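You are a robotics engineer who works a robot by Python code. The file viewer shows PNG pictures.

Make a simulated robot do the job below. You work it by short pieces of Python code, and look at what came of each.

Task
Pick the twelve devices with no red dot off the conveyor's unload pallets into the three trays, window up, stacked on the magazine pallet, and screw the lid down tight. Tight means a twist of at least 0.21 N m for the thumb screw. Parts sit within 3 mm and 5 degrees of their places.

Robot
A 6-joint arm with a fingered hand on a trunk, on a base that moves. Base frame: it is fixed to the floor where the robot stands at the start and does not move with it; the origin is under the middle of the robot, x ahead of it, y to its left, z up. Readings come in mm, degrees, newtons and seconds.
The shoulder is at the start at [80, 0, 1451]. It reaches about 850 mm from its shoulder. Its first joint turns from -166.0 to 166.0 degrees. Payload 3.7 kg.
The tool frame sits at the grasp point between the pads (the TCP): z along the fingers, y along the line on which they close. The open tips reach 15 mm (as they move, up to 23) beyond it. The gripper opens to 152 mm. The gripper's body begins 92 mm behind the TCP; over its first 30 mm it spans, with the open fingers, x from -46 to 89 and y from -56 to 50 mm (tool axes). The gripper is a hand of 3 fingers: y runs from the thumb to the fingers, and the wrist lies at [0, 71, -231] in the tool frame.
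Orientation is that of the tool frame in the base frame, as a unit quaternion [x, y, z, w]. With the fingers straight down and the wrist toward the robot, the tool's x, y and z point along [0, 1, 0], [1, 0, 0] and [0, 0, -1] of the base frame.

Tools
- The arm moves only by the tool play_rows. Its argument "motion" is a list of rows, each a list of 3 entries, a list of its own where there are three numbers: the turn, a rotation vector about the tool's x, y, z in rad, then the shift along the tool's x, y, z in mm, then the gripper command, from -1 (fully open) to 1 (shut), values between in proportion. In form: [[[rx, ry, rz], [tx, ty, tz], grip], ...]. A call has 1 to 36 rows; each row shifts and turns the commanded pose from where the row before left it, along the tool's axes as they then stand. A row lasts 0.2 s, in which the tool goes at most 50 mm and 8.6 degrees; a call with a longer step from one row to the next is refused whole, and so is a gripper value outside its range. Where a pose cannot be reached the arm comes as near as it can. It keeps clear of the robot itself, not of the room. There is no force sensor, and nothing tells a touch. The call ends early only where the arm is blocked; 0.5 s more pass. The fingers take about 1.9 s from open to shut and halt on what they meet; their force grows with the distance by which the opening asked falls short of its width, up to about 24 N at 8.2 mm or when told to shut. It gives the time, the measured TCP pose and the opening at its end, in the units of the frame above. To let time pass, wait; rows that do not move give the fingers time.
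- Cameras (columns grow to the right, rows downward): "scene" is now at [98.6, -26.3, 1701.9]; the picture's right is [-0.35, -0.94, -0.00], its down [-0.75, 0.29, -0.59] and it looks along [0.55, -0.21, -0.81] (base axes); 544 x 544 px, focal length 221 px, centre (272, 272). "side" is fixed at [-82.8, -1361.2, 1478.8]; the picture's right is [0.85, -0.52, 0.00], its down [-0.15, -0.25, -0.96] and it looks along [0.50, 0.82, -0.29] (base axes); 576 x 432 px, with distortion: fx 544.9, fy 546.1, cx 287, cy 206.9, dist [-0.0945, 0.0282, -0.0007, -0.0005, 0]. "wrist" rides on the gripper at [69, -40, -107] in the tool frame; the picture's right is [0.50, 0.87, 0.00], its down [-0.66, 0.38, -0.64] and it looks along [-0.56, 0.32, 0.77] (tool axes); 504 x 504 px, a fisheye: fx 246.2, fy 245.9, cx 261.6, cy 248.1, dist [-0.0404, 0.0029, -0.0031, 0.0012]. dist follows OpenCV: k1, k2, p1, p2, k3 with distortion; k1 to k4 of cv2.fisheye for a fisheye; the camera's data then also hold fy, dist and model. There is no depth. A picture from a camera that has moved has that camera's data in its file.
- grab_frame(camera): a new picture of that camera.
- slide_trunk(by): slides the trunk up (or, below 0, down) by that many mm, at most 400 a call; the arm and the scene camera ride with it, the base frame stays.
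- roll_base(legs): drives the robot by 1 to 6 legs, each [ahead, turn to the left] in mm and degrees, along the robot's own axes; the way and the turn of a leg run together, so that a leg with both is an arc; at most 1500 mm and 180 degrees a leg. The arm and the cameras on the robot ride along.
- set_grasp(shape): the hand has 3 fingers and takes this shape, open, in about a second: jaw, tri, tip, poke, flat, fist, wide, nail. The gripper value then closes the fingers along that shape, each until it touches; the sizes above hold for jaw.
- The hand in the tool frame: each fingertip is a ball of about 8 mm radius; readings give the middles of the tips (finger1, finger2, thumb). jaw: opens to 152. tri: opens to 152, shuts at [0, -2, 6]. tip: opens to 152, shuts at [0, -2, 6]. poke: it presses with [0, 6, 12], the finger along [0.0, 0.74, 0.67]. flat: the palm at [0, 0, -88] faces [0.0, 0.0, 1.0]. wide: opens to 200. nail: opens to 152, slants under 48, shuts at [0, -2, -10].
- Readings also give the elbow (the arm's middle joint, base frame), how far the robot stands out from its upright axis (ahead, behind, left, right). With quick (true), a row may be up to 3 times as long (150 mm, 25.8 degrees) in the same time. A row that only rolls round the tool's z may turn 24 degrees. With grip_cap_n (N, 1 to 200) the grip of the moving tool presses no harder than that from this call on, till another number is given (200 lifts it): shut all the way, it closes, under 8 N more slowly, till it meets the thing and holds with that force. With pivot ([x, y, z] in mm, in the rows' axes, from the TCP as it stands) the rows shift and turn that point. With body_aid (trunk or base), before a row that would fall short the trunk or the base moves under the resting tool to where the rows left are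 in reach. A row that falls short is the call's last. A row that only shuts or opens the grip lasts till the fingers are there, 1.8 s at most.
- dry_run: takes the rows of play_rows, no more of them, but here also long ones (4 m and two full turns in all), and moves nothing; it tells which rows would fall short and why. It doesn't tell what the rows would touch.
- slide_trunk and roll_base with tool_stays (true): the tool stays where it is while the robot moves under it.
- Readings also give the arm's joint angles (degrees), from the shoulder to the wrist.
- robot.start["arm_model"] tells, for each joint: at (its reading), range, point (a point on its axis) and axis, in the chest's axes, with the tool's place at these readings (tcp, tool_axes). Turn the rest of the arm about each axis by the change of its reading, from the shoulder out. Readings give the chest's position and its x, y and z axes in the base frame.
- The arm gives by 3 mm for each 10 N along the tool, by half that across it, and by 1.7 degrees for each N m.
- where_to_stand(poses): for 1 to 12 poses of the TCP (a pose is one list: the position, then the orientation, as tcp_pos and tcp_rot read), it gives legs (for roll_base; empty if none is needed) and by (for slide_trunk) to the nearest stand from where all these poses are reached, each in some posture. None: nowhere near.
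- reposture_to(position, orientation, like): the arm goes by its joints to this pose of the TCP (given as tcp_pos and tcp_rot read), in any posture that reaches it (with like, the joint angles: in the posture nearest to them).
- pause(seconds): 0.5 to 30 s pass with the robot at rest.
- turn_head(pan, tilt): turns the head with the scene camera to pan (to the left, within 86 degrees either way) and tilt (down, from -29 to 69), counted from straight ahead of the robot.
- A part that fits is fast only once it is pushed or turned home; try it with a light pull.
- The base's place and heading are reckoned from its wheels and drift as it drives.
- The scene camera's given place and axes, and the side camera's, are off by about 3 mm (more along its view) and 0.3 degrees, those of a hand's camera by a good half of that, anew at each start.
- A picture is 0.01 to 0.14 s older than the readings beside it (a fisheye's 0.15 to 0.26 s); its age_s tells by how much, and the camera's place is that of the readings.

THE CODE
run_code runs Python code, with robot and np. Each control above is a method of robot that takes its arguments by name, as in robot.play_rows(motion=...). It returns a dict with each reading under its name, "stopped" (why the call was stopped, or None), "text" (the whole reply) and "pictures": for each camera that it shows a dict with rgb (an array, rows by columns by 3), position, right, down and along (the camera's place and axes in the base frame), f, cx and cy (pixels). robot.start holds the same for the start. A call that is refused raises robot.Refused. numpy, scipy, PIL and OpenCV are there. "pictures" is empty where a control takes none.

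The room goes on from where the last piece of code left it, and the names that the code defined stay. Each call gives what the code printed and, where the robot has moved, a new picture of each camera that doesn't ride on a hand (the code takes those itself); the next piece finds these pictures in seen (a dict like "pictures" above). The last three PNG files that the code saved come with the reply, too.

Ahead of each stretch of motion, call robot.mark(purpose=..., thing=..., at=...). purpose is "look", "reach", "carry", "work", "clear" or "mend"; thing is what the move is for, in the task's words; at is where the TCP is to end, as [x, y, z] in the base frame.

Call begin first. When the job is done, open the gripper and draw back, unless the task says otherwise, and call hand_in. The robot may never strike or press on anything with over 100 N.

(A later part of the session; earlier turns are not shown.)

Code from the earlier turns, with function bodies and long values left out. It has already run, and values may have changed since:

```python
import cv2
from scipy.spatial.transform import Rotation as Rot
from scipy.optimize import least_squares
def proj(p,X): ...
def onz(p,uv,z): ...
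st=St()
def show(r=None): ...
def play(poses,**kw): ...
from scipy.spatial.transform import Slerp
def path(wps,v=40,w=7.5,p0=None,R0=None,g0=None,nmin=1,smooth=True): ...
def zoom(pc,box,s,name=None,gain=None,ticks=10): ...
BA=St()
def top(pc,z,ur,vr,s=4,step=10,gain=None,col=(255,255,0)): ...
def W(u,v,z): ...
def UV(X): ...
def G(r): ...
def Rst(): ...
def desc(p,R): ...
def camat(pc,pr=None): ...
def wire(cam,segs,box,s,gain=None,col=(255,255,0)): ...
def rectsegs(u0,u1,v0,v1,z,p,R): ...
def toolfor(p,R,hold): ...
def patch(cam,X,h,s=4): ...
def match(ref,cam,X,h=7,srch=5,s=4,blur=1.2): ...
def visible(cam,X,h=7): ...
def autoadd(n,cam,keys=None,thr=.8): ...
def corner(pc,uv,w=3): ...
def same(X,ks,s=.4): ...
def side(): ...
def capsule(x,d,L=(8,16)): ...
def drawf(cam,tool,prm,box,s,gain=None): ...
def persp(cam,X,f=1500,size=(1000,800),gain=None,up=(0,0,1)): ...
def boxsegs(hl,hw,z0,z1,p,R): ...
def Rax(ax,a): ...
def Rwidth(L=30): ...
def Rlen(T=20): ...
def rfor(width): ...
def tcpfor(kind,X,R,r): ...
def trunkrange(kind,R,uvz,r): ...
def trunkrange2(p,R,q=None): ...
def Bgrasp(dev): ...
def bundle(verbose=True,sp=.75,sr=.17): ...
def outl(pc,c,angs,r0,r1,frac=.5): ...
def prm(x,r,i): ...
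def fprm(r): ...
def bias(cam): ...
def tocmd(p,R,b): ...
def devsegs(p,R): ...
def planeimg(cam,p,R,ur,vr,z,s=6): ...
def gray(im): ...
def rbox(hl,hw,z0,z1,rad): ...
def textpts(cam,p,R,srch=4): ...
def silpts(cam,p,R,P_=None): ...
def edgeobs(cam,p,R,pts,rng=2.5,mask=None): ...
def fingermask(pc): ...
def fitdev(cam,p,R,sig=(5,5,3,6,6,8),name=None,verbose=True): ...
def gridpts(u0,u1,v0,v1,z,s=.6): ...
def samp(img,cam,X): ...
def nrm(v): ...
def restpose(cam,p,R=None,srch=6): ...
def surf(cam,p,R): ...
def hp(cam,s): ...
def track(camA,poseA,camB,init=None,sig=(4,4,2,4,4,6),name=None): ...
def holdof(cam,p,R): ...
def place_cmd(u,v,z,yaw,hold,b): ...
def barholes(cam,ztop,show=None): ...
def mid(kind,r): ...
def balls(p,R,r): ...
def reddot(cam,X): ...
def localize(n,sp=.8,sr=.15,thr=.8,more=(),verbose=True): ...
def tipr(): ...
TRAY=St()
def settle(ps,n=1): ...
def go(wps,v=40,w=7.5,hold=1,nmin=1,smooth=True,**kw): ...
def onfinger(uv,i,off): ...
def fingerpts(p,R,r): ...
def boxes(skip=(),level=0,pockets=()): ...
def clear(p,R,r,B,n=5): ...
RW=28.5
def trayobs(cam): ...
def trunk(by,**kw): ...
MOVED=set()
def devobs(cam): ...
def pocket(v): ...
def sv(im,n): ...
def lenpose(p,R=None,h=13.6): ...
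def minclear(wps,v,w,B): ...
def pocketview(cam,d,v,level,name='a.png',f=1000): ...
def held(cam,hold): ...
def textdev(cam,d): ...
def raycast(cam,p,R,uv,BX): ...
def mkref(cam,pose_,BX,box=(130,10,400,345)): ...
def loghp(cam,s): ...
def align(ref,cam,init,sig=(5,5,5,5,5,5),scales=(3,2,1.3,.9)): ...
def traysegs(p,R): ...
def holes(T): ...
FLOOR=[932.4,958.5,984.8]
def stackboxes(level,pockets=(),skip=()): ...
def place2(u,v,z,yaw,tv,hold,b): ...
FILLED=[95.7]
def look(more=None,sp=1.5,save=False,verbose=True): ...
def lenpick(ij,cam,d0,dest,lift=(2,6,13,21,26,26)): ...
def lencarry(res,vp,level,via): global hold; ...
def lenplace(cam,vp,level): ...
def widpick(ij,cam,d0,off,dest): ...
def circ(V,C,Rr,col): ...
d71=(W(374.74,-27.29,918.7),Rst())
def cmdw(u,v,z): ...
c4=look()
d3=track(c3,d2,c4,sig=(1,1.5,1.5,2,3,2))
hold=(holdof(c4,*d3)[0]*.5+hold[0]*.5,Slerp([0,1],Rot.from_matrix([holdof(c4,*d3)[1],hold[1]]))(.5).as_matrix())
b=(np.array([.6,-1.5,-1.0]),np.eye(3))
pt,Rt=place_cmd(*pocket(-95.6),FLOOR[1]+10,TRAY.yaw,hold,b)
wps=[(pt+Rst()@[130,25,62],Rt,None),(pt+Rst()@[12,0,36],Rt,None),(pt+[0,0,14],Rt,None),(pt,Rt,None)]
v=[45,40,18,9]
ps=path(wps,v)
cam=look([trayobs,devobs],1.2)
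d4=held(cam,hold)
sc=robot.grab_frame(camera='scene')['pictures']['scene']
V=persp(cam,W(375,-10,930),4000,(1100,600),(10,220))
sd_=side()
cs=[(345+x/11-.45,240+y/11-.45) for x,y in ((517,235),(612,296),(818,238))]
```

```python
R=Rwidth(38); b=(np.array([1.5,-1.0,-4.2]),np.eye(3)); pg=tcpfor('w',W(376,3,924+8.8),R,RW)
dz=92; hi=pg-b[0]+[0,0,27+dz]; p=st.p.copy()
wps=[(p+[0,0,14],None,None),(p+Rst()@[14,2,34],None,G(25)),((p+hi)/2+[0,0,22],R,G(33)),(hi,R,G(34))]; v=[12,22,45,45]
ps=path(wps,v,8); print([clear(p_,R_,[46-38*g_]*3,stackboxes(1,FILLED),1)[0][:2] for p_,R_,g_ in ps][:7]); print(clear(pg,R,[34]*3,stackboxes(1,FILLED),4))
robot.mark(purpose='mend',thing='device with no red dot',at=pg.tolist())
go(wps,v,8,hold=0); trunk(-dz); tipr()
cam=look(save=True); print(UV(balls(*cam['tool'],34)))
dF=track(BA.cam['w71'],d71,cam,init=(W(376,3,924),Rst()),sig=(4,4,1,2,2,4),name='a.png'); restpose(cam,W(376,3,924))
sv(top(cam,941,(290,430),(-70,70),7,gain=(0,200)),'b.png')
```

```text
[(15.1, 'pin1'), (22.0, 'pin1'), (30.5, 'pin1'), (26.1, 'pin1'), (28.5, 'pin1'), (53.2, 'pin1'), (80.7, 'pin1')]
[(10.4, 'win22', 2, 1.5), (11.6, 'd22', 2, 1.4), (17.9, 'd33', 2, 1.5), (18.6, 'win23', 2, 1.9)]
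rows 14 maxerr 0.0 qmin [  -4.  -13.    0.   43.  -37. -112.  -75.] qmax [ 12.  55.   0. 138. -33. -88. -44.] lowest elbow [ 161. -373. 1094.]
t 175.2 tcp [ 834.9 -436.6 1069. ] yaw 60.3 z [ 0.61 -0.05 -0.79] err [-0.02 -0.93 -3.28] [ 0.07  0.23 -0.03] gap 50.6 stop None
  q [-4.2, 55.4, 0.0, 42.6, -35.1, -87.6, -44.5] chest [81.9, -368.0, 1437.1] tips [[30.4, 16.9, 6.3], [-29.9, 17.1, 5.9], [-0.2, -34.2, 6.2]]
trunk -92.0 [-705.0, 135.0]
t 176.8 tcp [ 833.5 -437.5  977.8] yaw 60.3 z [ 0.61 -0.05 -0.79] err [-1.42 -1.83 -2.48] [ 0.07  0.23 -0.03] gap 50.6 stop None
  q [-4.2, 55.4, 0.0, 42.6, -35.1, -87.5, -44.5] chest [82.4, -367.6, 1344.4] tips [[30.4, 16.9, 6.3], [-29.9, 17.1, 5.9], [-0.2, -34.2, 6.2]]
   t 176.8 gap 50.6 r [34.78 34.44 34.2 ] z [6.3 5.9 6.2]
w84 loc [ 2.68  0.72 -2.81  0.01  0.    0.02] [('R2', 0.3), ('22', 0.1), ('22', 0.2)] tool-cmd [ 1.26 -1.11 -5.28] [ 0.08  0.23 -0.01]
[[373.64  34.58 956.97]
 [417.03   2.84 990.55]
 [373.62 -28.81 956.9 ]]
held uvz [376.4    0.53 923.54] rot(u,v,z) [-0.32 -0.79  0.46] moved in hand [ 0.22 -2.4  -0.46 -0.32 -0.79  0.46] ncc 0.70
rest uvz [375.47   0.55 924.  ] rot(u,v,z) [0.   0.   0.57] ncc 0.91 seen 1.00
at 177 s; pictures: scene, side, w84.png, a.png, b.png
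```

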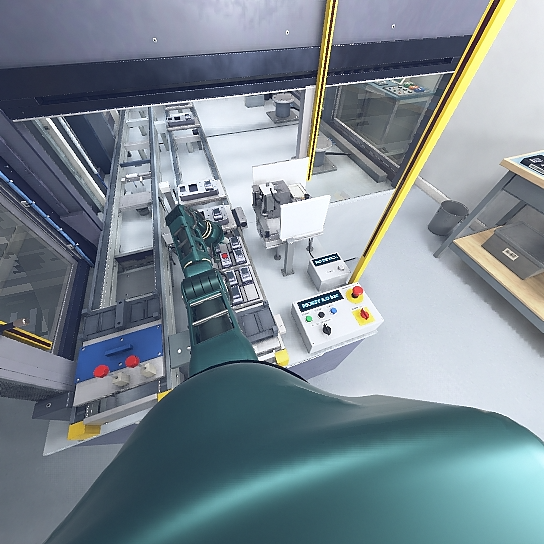

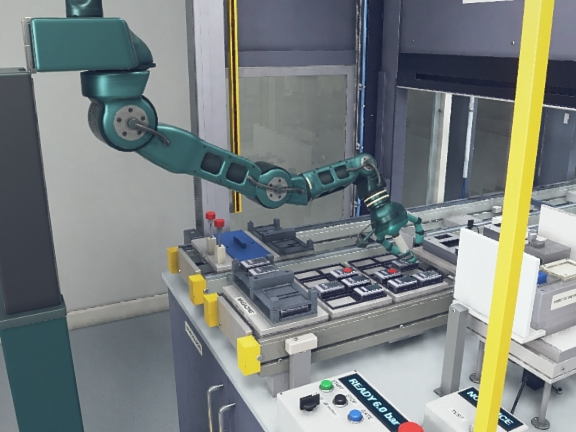

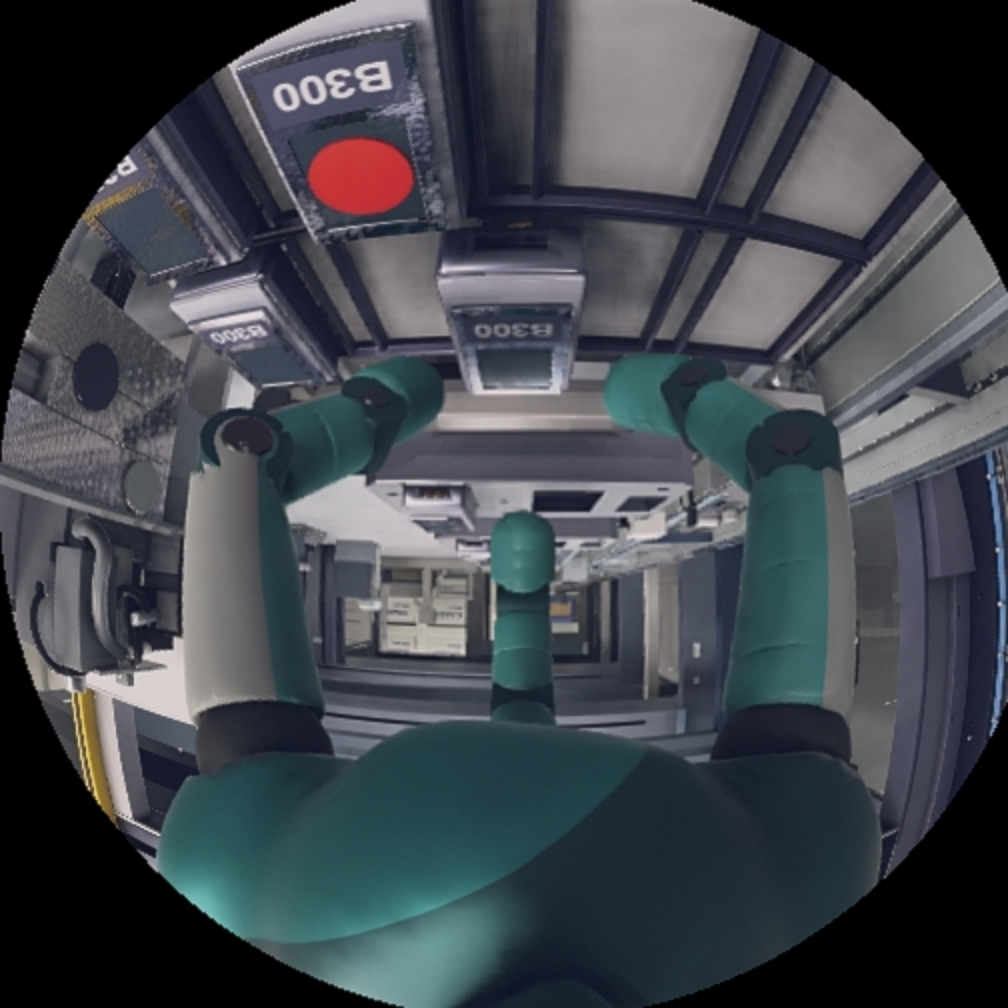

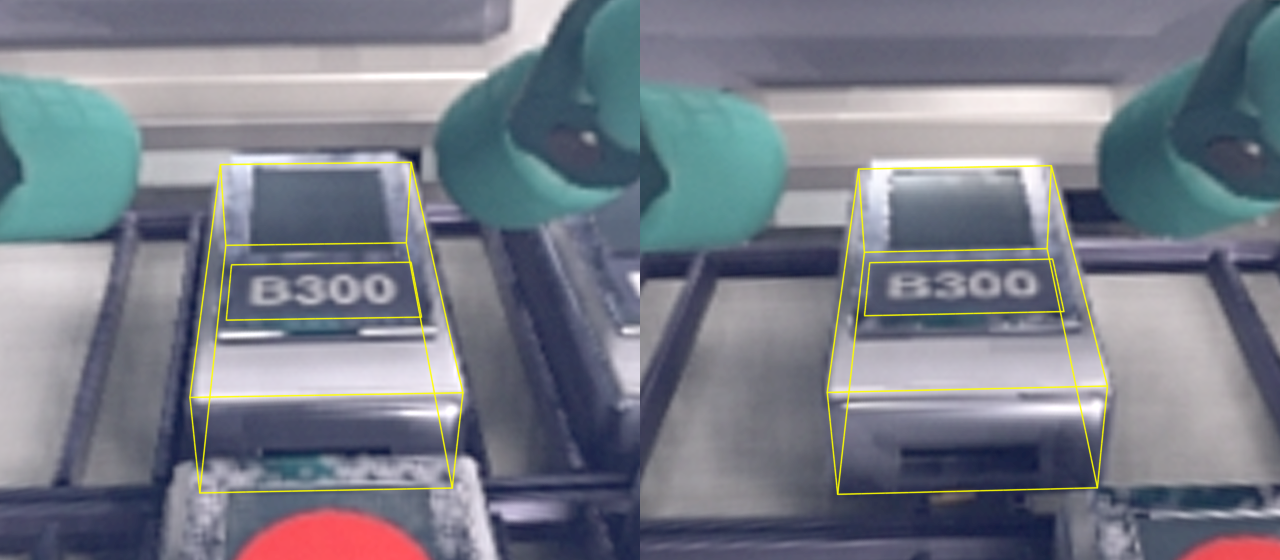

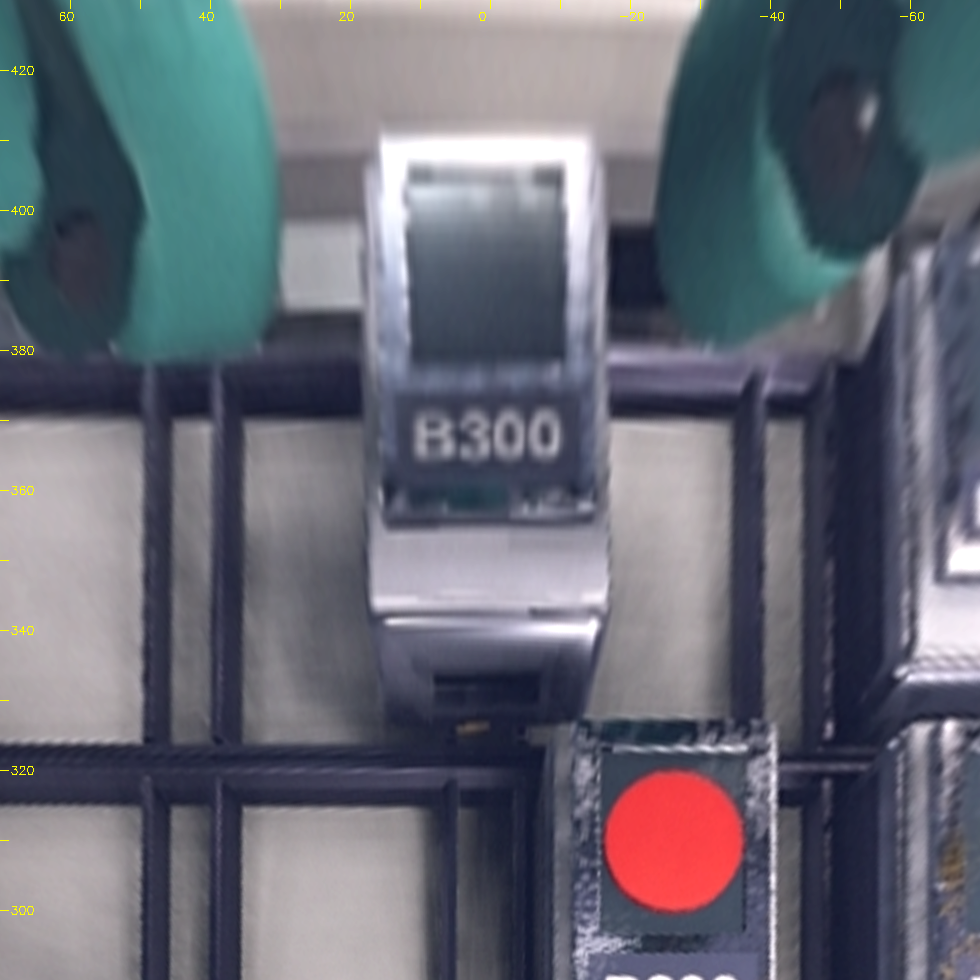

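```python
dF=(W(376.0,.5,923.7),Rax([0,0,1],.5)@Rst()); cF=cam
b=bias(cam); R=Rax([0,0,1],.5)@Rwidth(38); pg=tcpfor('w',dF[0]+Rst()@[0,1.0,8.8],R,RW); pt,Rt=tocmd(pg,R,b)
play([(pt+[0,0,d],Rt,st.g) for d in (19,12,6.5,2.5,.5,0,0)]); show()
cam=look(); Bc=UV(balls(*cam['tool'],RW)); e=UV(dF[0])+[0,1.0,8.8]-(Bc[0]+Bc[2])/2; print(Bc[[0,2]],e)
def gripped(lo,hi):
    T=np.linalg.norm(np.array(st.r['fingertips'])[:,:2],axis=1); ok=lo<T[0]+T[2]<hi; print('   held' if ok else '   NOT HELD',T); return ok
if np.abs(e).max()<2.5:
    p=st.p+Rst()@e; play([(p,st.R,G(21.5))]*3,grip_cap_n=6); c1=look(); d1=track(cF,dF,c1,init=dF,sig=(1,1.5,.7,1.5,1.5,1.5))
    if gripped(53,61):
        robot.mark(purpose='carry',thing='device with no red dot',at=W(5,-93,988).tolist())
        p=st.p.copy(); play([(p+[0,0,d],st.R,st.g) for d in (2,5,10,16,21,23,23)]); gripped(53,61); c2=look(); d2=track(c1,d1,c2,sig=(1,1.5,1.5,2,3,2),name='a.png'); print(textdev(c2,d2),holdof(c2,*d2)[0])
        sv(np.hstack([persp(c,c['tool'][0]+Rst()@[-8,0,-15],1300,(700,600),(10,210))['rgb'] for c in (c1,c2)]),'b.png')
```

```text
t 178.3 tcp [ 835.3 -439.4  951.5] yaw 61.0 z [ 0.62 -0.05 -0.79] err [ 0.27 -2.41 -2.56] [-0.16  0.01 -0.06] gap 50.6 stop None
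  q [-4.0, 55.2, 0.0, 37.2, -35.6, -82.1, -41.5] chest [82.7, -367.6, 1344.4] tips [[30.4, 16.9, 6.3], [-29.9, 17.1, 5.9], [-0.2, -34.2, 6.2]]
w85 loc [ 1.04  0.93 -2.13  0.01  0.04  0.04] [('R2', 0.3), ('22', 0.1), ('22', 0.2)] tool-cmd [ 1.31 -1.47 -4.69] [-0.15  0.04 -0.02]
[[375.91  28.02 932.97]
 [376.37 -25.85 933.17]] [-0.14  0.42 -0.57]
w86 loc [ 0.39  1.48 -2.48  0.    0.04  0.03] [('R2', 0.3), ('22', 0.1), ('22', 0.2)] tool-cmd [ 0.76 -1.36 -5.87] [-0.15  0.05 -0.03]
held uvz [378.6    1.79 924.97] rot(u,v,z) [-1.42 -2.95  0.05] moved in hand [ 1.93  1.61  1.24 -1.41 -2.95 -0.45] ncc 0.40
   held [28.92 18.52 26.72]
   held [28.92 18.52 26.72]
w87 loc [ 0.69  1.98 -4.    0.02 -0.02 -0.02] [('R2', 0.1), ('22', 0.1)] tool-cmd [ 1.36 -1.25 -7.78] [-0.01  0.1  -0.  ]
held uvz [379.51   2.23 945.78] rot(u,v,z) [-1.51 -2.85  0.51] moved in hand [ 0.36  0.28 -0.27 -0.23  0.04  0.42] ncc 0.71
[[-0.63, 0.05, 0.71], [-1.07, -0.21, 0.6]] [14.85 -8.06 15.88]
at 181 s; pictures: scene, side, a.png, b.png
```

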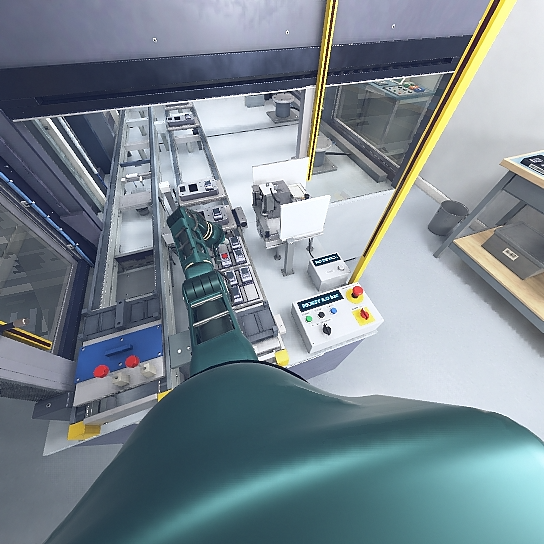

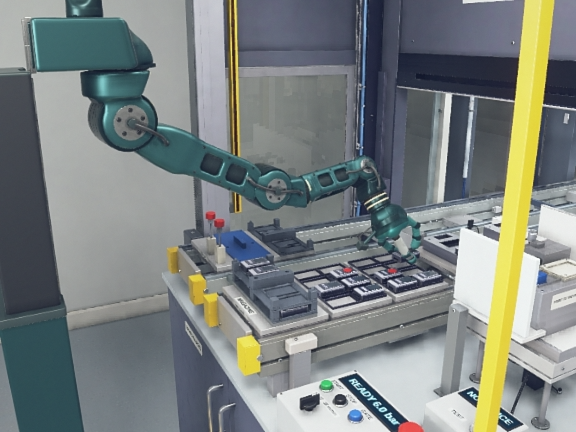

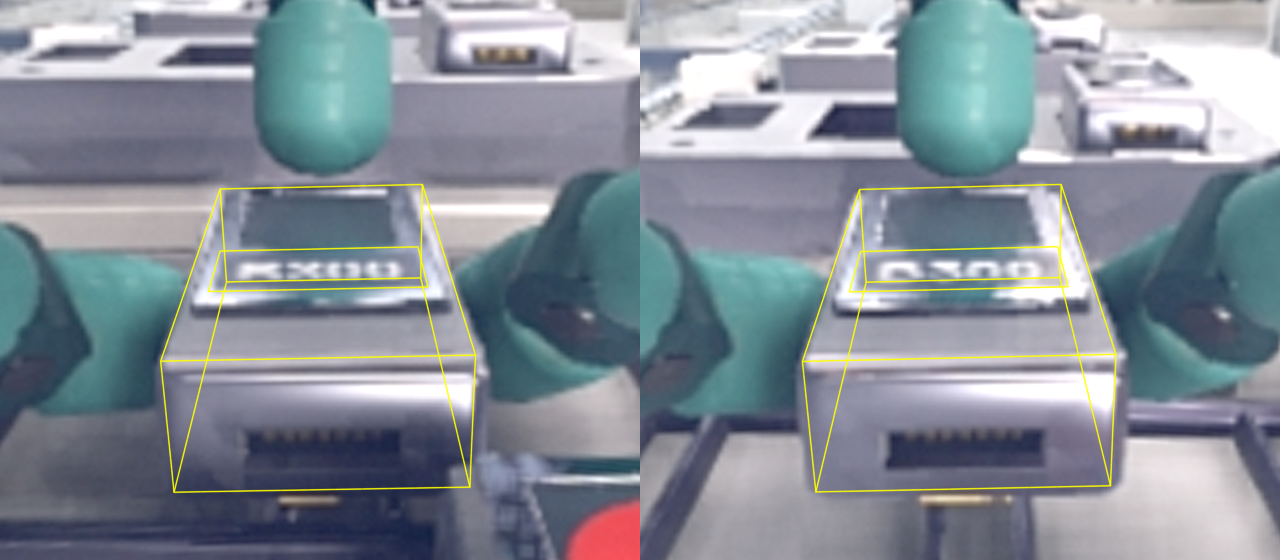

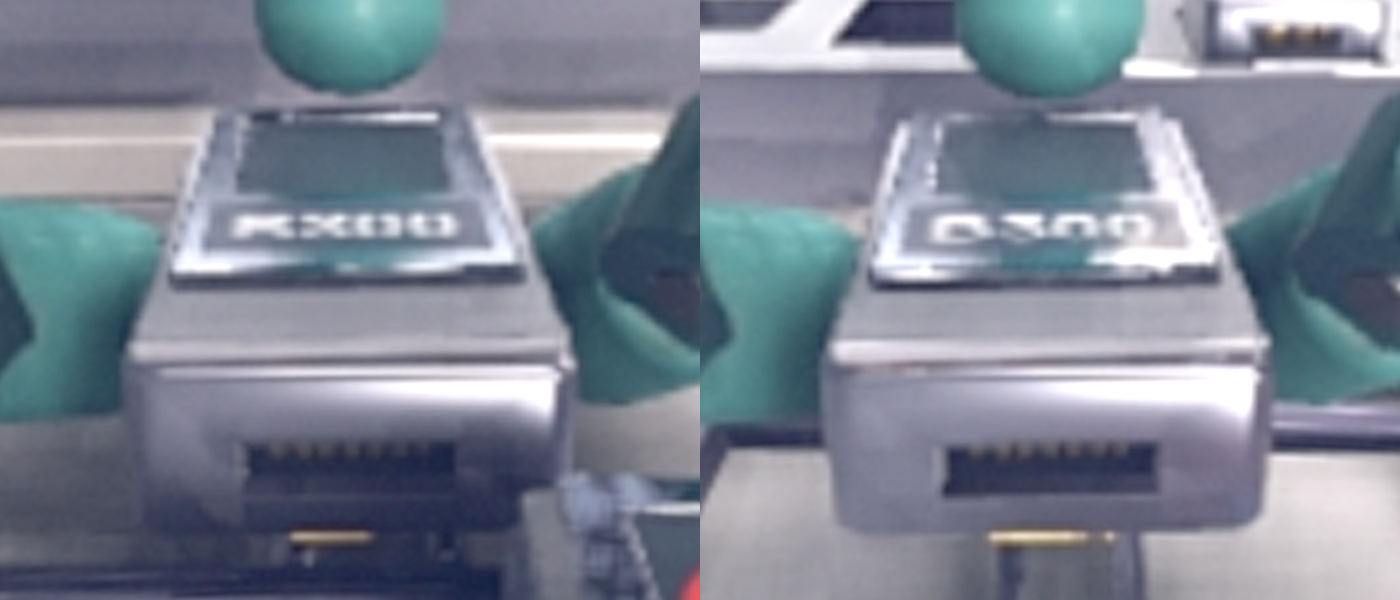

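```python
def fitlines(V,d,pts,sig=(2,2,2,2,2,2)):
    """pts: (A,B,pixel): the pixel lies on the device's edge A-B"""
    p0,R0=d; C=np.array([0,0,12.])
    def mk(x): Rn=Rot.from_rotvec(Rst()@np.radians(x[3:])).as_matrix()@R0; return p0+R0@C+Rst()@x[:3]-Rn@C,Rn
    def f(x):
        p,R=mk(x); out=[]
        for A,B,uv in pts:
            a,b=proj(V,np.array([A,B])@R.T+p); n=np.array([a[1]-b[1],b[0]-a[0]]); out.append((np.array(uv)-a)@n/np.linalg.norm(n)/2.5)
        return np.r_[out,x/np.array(sig)]
    r=least_squares(f,np.zeros(6)); print('fitlines',desc(*mk(r.x)),(r.fun[:-6]*2.5).round(1)); return mk(r.x)
V=persp(c2,c2['tool'][0]+Rst()@[-8,0,-15],1300,(700,600),(10,210))
h0=holdof(c1,*dF); print(desc(*held(c2,h0)),h0[0])
V2=persp(BA.cam['w37'],BA.cam['w37']['tool'][0]+Rst()@[-8,0,-15],1300,(700,600),(10,210))
sv(wire(V,devsegs(*held(c2,h0)),(0,0,700,600),2),'a.png')
```

```text
uvz [376.56   0.71 944.79] rot(u,v,z) [0.14 0.06 0.53] [ 16.65 -10.82  14.84]
at 181 s; pictures: a.png
```

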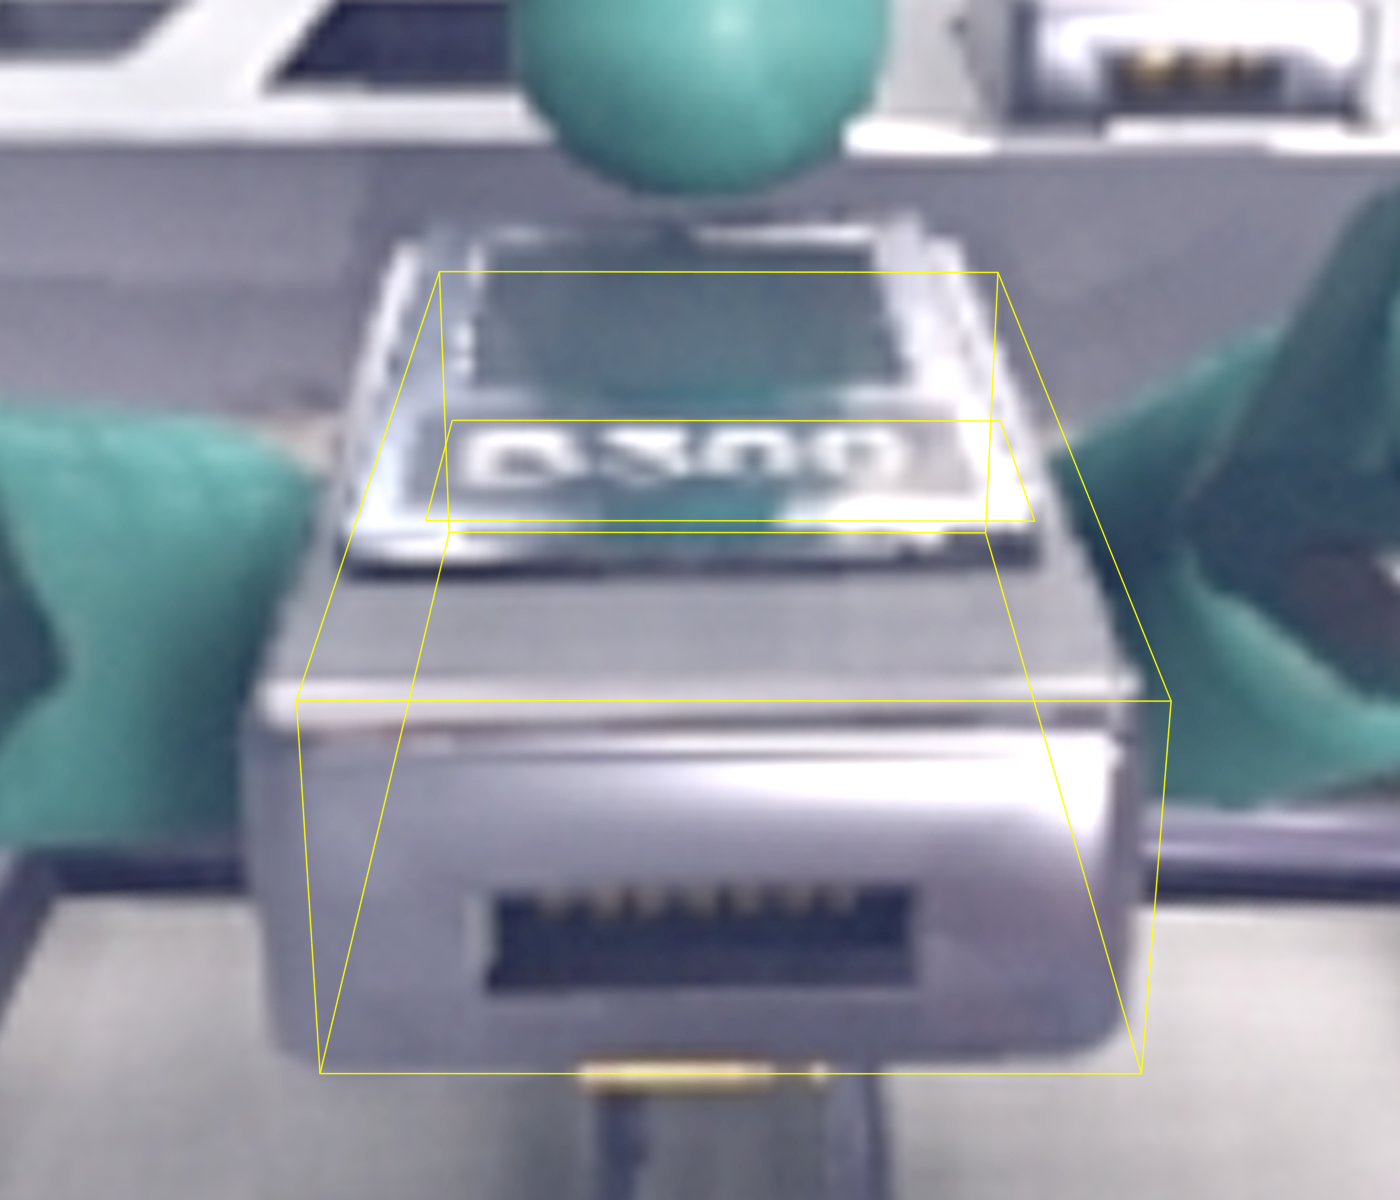

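```python
def E(a,b): return np.array(a,float),np.array(b,float)
vl=E([-29.8,17.2,2],[-29.8,17.2,14]); vr=E([-29.8,-17.2,2],[-29.8,-17.2,14]); tl=E([-28,16.7,17],[28,16.7,17]); tr=E([-28,-16.7,17],[28,-16.7,17]); nb=E([-30.7,14,.4],[-30.7,-14,.4]); nt=E([-30.8,14,17],[-30.8,-14,17]); ft=E([29.4,13,19.9],[29.4,-13,19.9])
pts=[(*e,(x/2,y/2)) for e,x,y in ((vl,245,780),(vl,266,1000),(vr,1146,760),(vr,1128,990),(tl,330,460),(tl,395,258),(tr,1050,455),(tr,962,252),(nb,400,1066),(nb,1000,1057),(nt,400,695),(nt,1000,690),(ft,700,215))]
d2=fitlines(V,held(c2,h0),pts,(1,2,1,2,1.5,2)); hold=holdof(c2,*d2); Bc=balls(*c2['tool'],RW); print('ball centre over the bottom',(d2[1].T@((Bc[0]+Bc[2])/2-d2[0])))
b=(np.array([-.5,-1.5,-1.4]),np.eye(3))
pt,Rt=place_cmd(*pocket(-95.6),FLOOR[1]+10,TRAY.yaw,hold,b)
trunk(92)
if gripped(53,61):
    wps=[(pt+Rst()@[130,25,52],Rt,None),(pt+Rst()@[12,0,35],Rt,None),(pt+[0,0,14],Rt,None),(pt,Rt,None)]; v=[45,40,18,9]
    ps=path(wps,v); print(min(clear(p_,R_,[29,19,27],stackboxes(1,FILLED),1)[0] for p_,R_,g_ in ps),[UV(p_+R_@hold[0]).round().tolist() for p_,R_,g_ in ps])
    go(wps,v); gripped(53,61); cam=look([trayobs,devobs],1.2); print(barholes(cam,TRAY.top)); d4=held(cam,hold); print(desc(*d4),textdev(cam,d4))
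    pocketview(cam,d4,-95.6,1,f=900)
    sv(top(cam,FLOOR[1]+4,(-55,5),(-125,-5),9,step=5,gain=(20,170)),'b.png')
```

```text
fitlines uvz [373.81   2.42 946.53] rot(u,v,z) [-0.2  -0.19  1.33] [-3.1 -1.3  2.2  1.3 -0.7 -1.9  2.7  0.6 -0.8 -1.6  0.7  1.3  1.4]
ball centre over the bottom [ 2.2  -0.73  5.87]
trunk 92.0 [-797.0, 43.0]
t 182.7 tcp [ 835.1 -437.8 1063.8] yaw 61.1 z [ 0.61 -0.05 -0.79] err [ 0.17 -1.23 -4.69] [-0.04  0.21  0.13] gap 36.8 stop None
  q [-4.1, 54.9, 0.0, 42.5, -35.3, -86.3, -44.3] chest [83.1, -367.3, 1436.9] tips [[25.3, 14.0, 5.5], [-16.3, 8.8, 2.7], [0.9, -26.7, 6.2]]
   held [28.92 18.52 26.72]
(6.8, 'pin1', 1, 0.0) [[354.0, -3.0, 1045.0], [317.0, -15.0, 1042.0], [273.0, -30.0, 1038.0], [229.0, -43.0, 1033.0], [186.0, -55.0, 1029.0], [144.0, -66.0, 1024.0], [101.0, -76.0, 1019.0], [54.0, -87.0, 1014.0], [18.0, -94.0, 1008.0], [3.0, -95.0, 995.0], [-1.0, -94.0, 980.0], [-1.0, -94.0, 973.0], [-1.0, -94.0, 970.0]]
rows 14 maxerr 0.0 qmin [  -4.  -15.    0.   55.  -36. -110.  -73.] qmax [ 13.  49.   0. 138. -31. -92. -48.] lowest elbow [ 151. -369. 1094.]
t 185.8 tcp [ 454.  -502.3  990.2] yaw 59.0 z [ 0.61 -0.07 -0.79] err [-0.55 -1.15 -1.84] [0.06 0.36 0.05] gap 36.8 stop None
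  q [13.5, -14.2, 0.0, 133.6, -30.6, -97.2, -69.1] chest [82.7, -367.4, 1436.9] tips [[23.5, 14.3, 6.0], [-16.3, 8.8, 2.7], [0.9, -26.7, 6.2]]
   held [27.51 18.52 26.72]
w88 loc [ 2.95  0.37 -1.57  0.01  0.05  0.3 ] [('R1', 0.4), ('TN', 0.1)] tool-cmd [ 2.4  -0.77 -3.41] [0.07 0.41 0.35]
{'TN': array([-38.43,  -0.17,   0.95])}
uvz [  1.52 -95.06 966.56] rot(u,v,z) [ 0.03  0.41 -0.15] [[-0.09, -0.19, 0.79], [-0.41, 0.01, 0.85]]
at 186 s; pictures: scene, side, a.png, b.png
```

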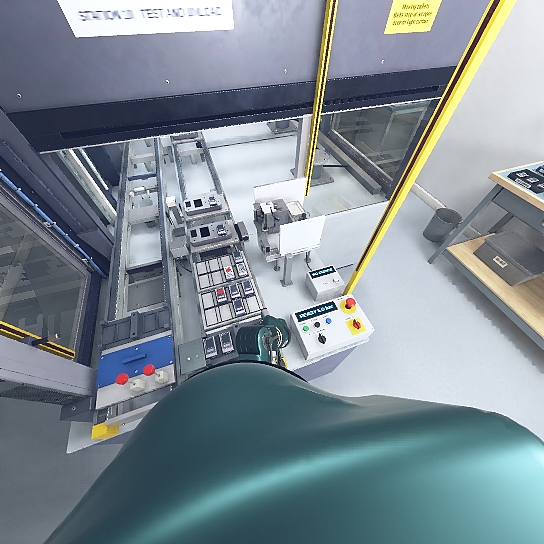

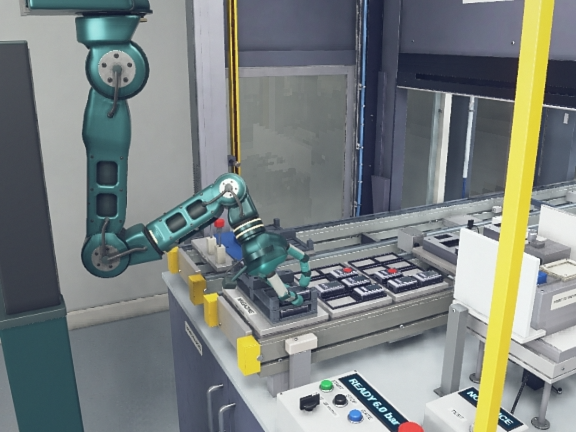

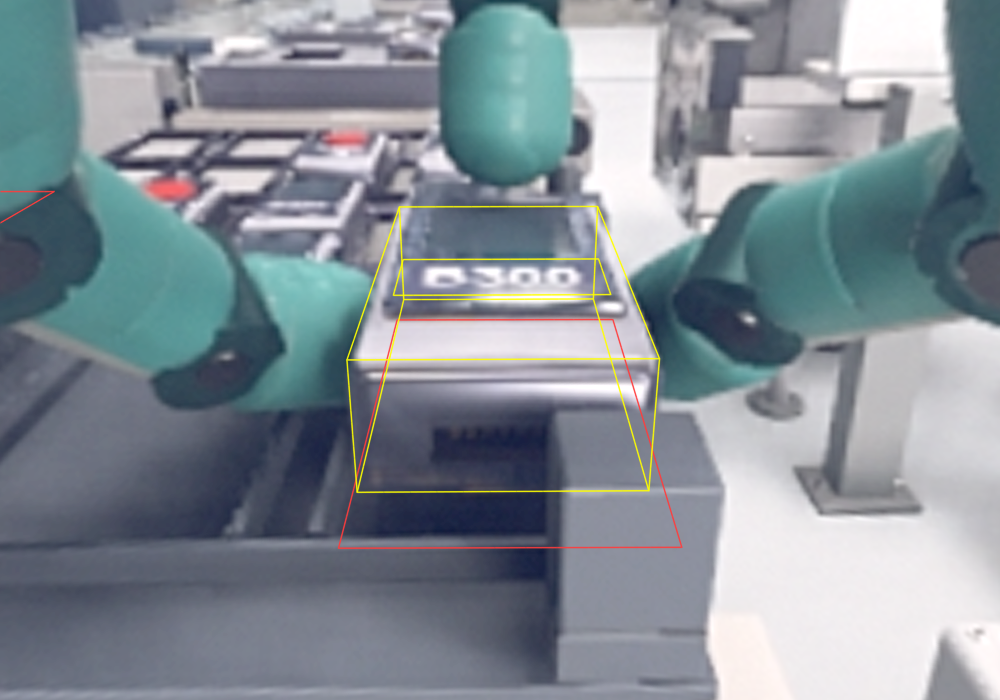

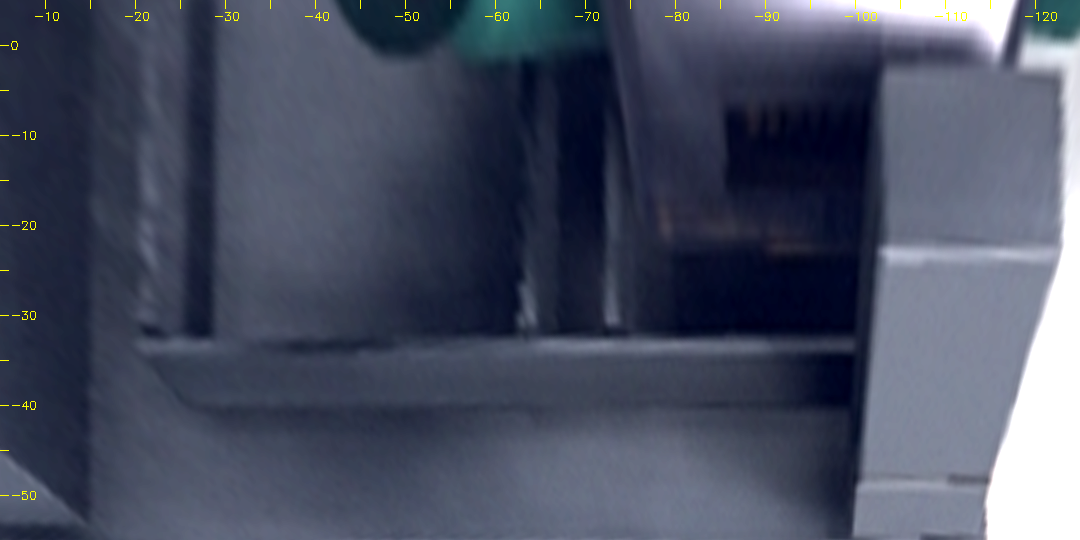

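```python
for n in ('w84','w85','w86'):
    c=BA.cam[n]; print(n,UV(c['position']),[ (z,textdev(c,(W(376,.5,z),dF[1]))) for z in (923.7,925.7)])
ims=[]
for n in ('w84','w85'):
    c=BA.cam[n]; Vv=persp(c,W(360,.5,938),1800,(700,640),(10,210))
    a=wire(Vv,devsegs(W(376,.5,923.7),dF[1]),(0,0,700,640),1); Vv=dict(Vv); Vv['rgb']=a
    ims.append(wire(Vv,devsegs(W(373.5,.5,925.4),dF[1]),(0,0,700,640),1,col=(255,60,60)))
sv(np.hstack(ims),'a.png')
```

```text
w84 [ 253.92    3.22 1011.61] [(923.7, [[-0.07, 0.13, 0.91], [-0.07, -0.02, 0.96]]), (925.7, [[-3.31, 0.08, 0.9], [-3.29, 0.25, 0.95]])]
w85 [253.95   0.6  984.98] [(923.7, [[0.31, 0.23, 0.77], [0.42, -0.03, 0.8]]), (925.7, [[-4.99, 0.0, 0.75], [-4.91, 0.29, 0.78]])]
w86 [253.25   1.11 983.23] [(923.7, [[2.38, 1.99, 0.76], [2.54, 1.5, 0.86]]), (925.7, [[-3.37, 1.68, 0.74], [-3.17, 1.78, 0.86]])]
at 186 s; pictures: a.png
```

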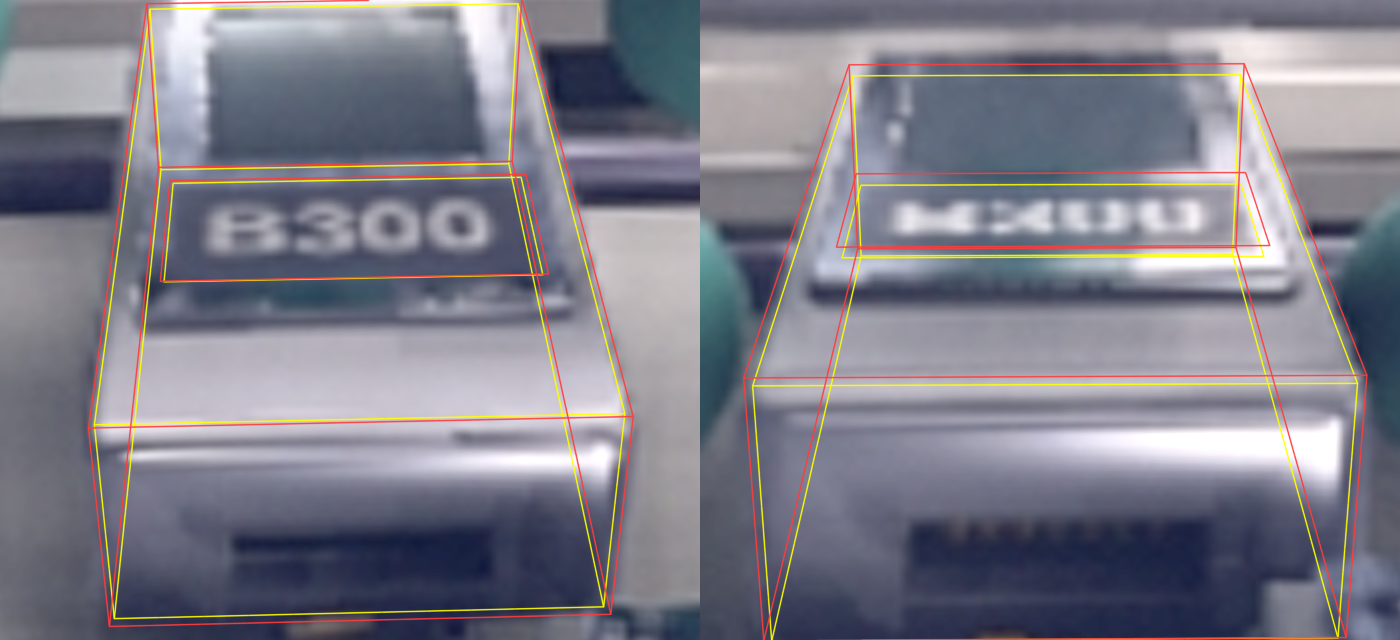

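```python
sd_=side(); Rt_=Rax([0,0,1],TRAY.yaw)@Rst()
dA=held(cam,hold); dB=(dA[0]+Rst()@[3,0,-.9],dA[1]); off=Rst()@[-1.2,-.8,0]
S=traysegs(W(*TRAY.c,TRAY.top),Rt_)+devsegs(W(-2.0,-95,932.4),Rt_)[:12]
box=np.array((265,272,325,322)); im=wire(sd_,S,box,18,gain=(0,200),col=(0,255,255))
for d,col in ((dA,(255,255,0)),(dB,(255,60,60))):
    for a,b_ in boxsegs(31.3,17.1,0,17.3,d[0]+off,d[1]):
        u=(proj(sd_,np.array([a,b_]))+.5-box[:2])*18-.5; cv2.polylines(im,[(u*16).astype(np.int32)],False,col,1,cv2.LINE_AA,4)
sv(im,'a.png'); zoom(sd_,tuple(box),18,'b.png',(0,200));
```

```text
at 186 s; pictures: a.png, b.png
```

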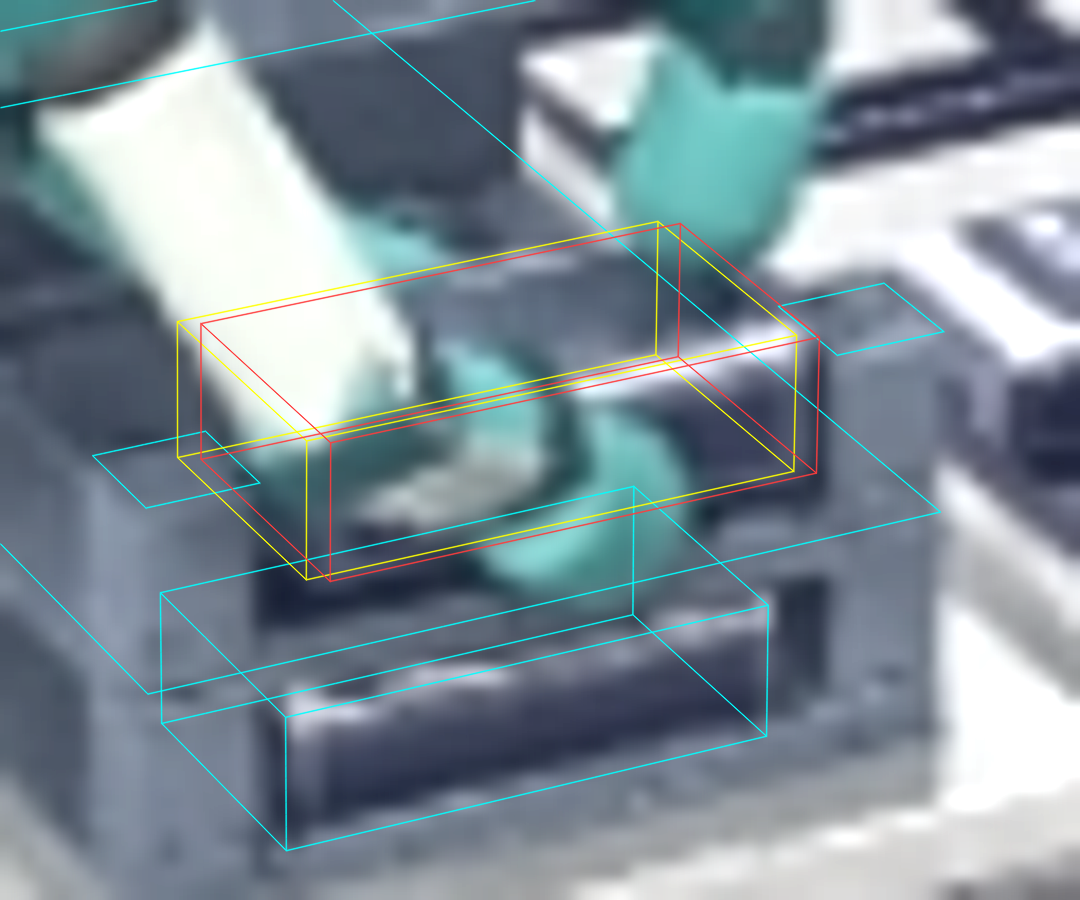

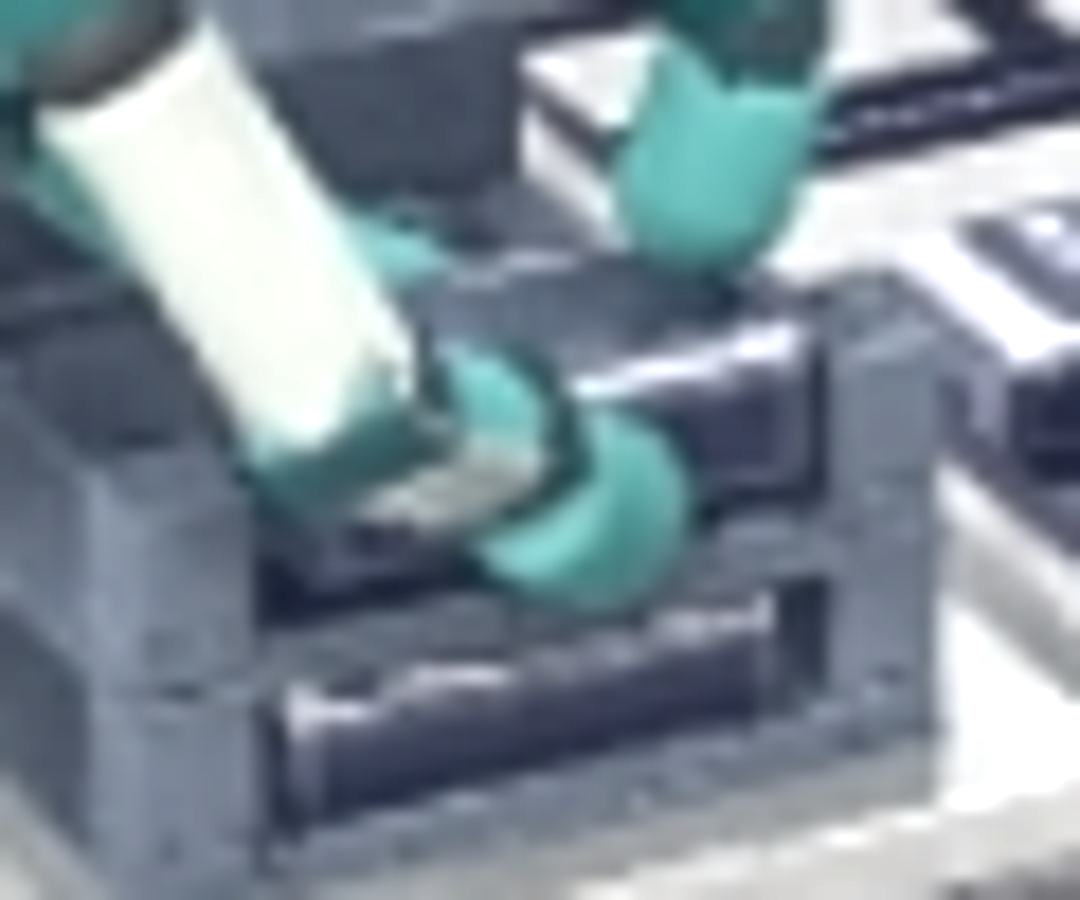

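```python
hold=holdof(cam,dA[0]+Rst()@[2.1,0,-.7],dA[1])
p=st.p.copy(); e=Rst()@[-3.8,.6,-2.6]; play([(p+e*[.6,.6,.1],st.R,st.g),(p+e*[1,1,.5],st.R,st.g),(p+e,st.R,st.g),(p+e,st.R,st.g)]); show(); gripped(53,61)
cam=look([trayobs,devobs],1.2); d4=held(cam,hold); print(desc(*d4),textdev(cam,d4)); pocketview(cam,d4,-95.6,1,f=1100)
sv(top(cam,FLOOR[1]+4,(-55,5),(-125,-5),9,step=5,gain=(20,170)),'c.png'); zoom(side(),tuple(box),18,'b.png',(0,200));
```

```text
t 186.7 tcp [ 450.3 -501.9  988.8] yaw 59.0 z [ 0.61 -0.06 -0.79] err [-0.52 -1.69 -0.64] [0.16 0.33 0.09] gap 36.8 stop None
  q [13.4, -15.1, 0.0, 133.9, -30.6, -96.6, -68.6] chest [82.6, -367.4, 1437.0] tips [[23.5, 14.3, 6.0], [-16.3, 8.8, 2.7], [0.3, -27.0, 6.7]]
   held [27.51 18.52 27.  ]
w89 loc [ 1.2   0.26 -1.05  0.    0.02  0.17] [('R1', 0.3), ('TN', 0.1)] tool-cmd [ 0.68 -1.43 -1.69] [0.17 0.35 0.26]
uvz [ -1.81 -95.22 964.97] rot(u,v,z) [ 0.13  0.36 -0.24] [[0.03, -0.55, 0.77], [-0.54, -0.66, 0.85]]
at 187 s; pictures: scene, side, a.png, c.png, b.png
```

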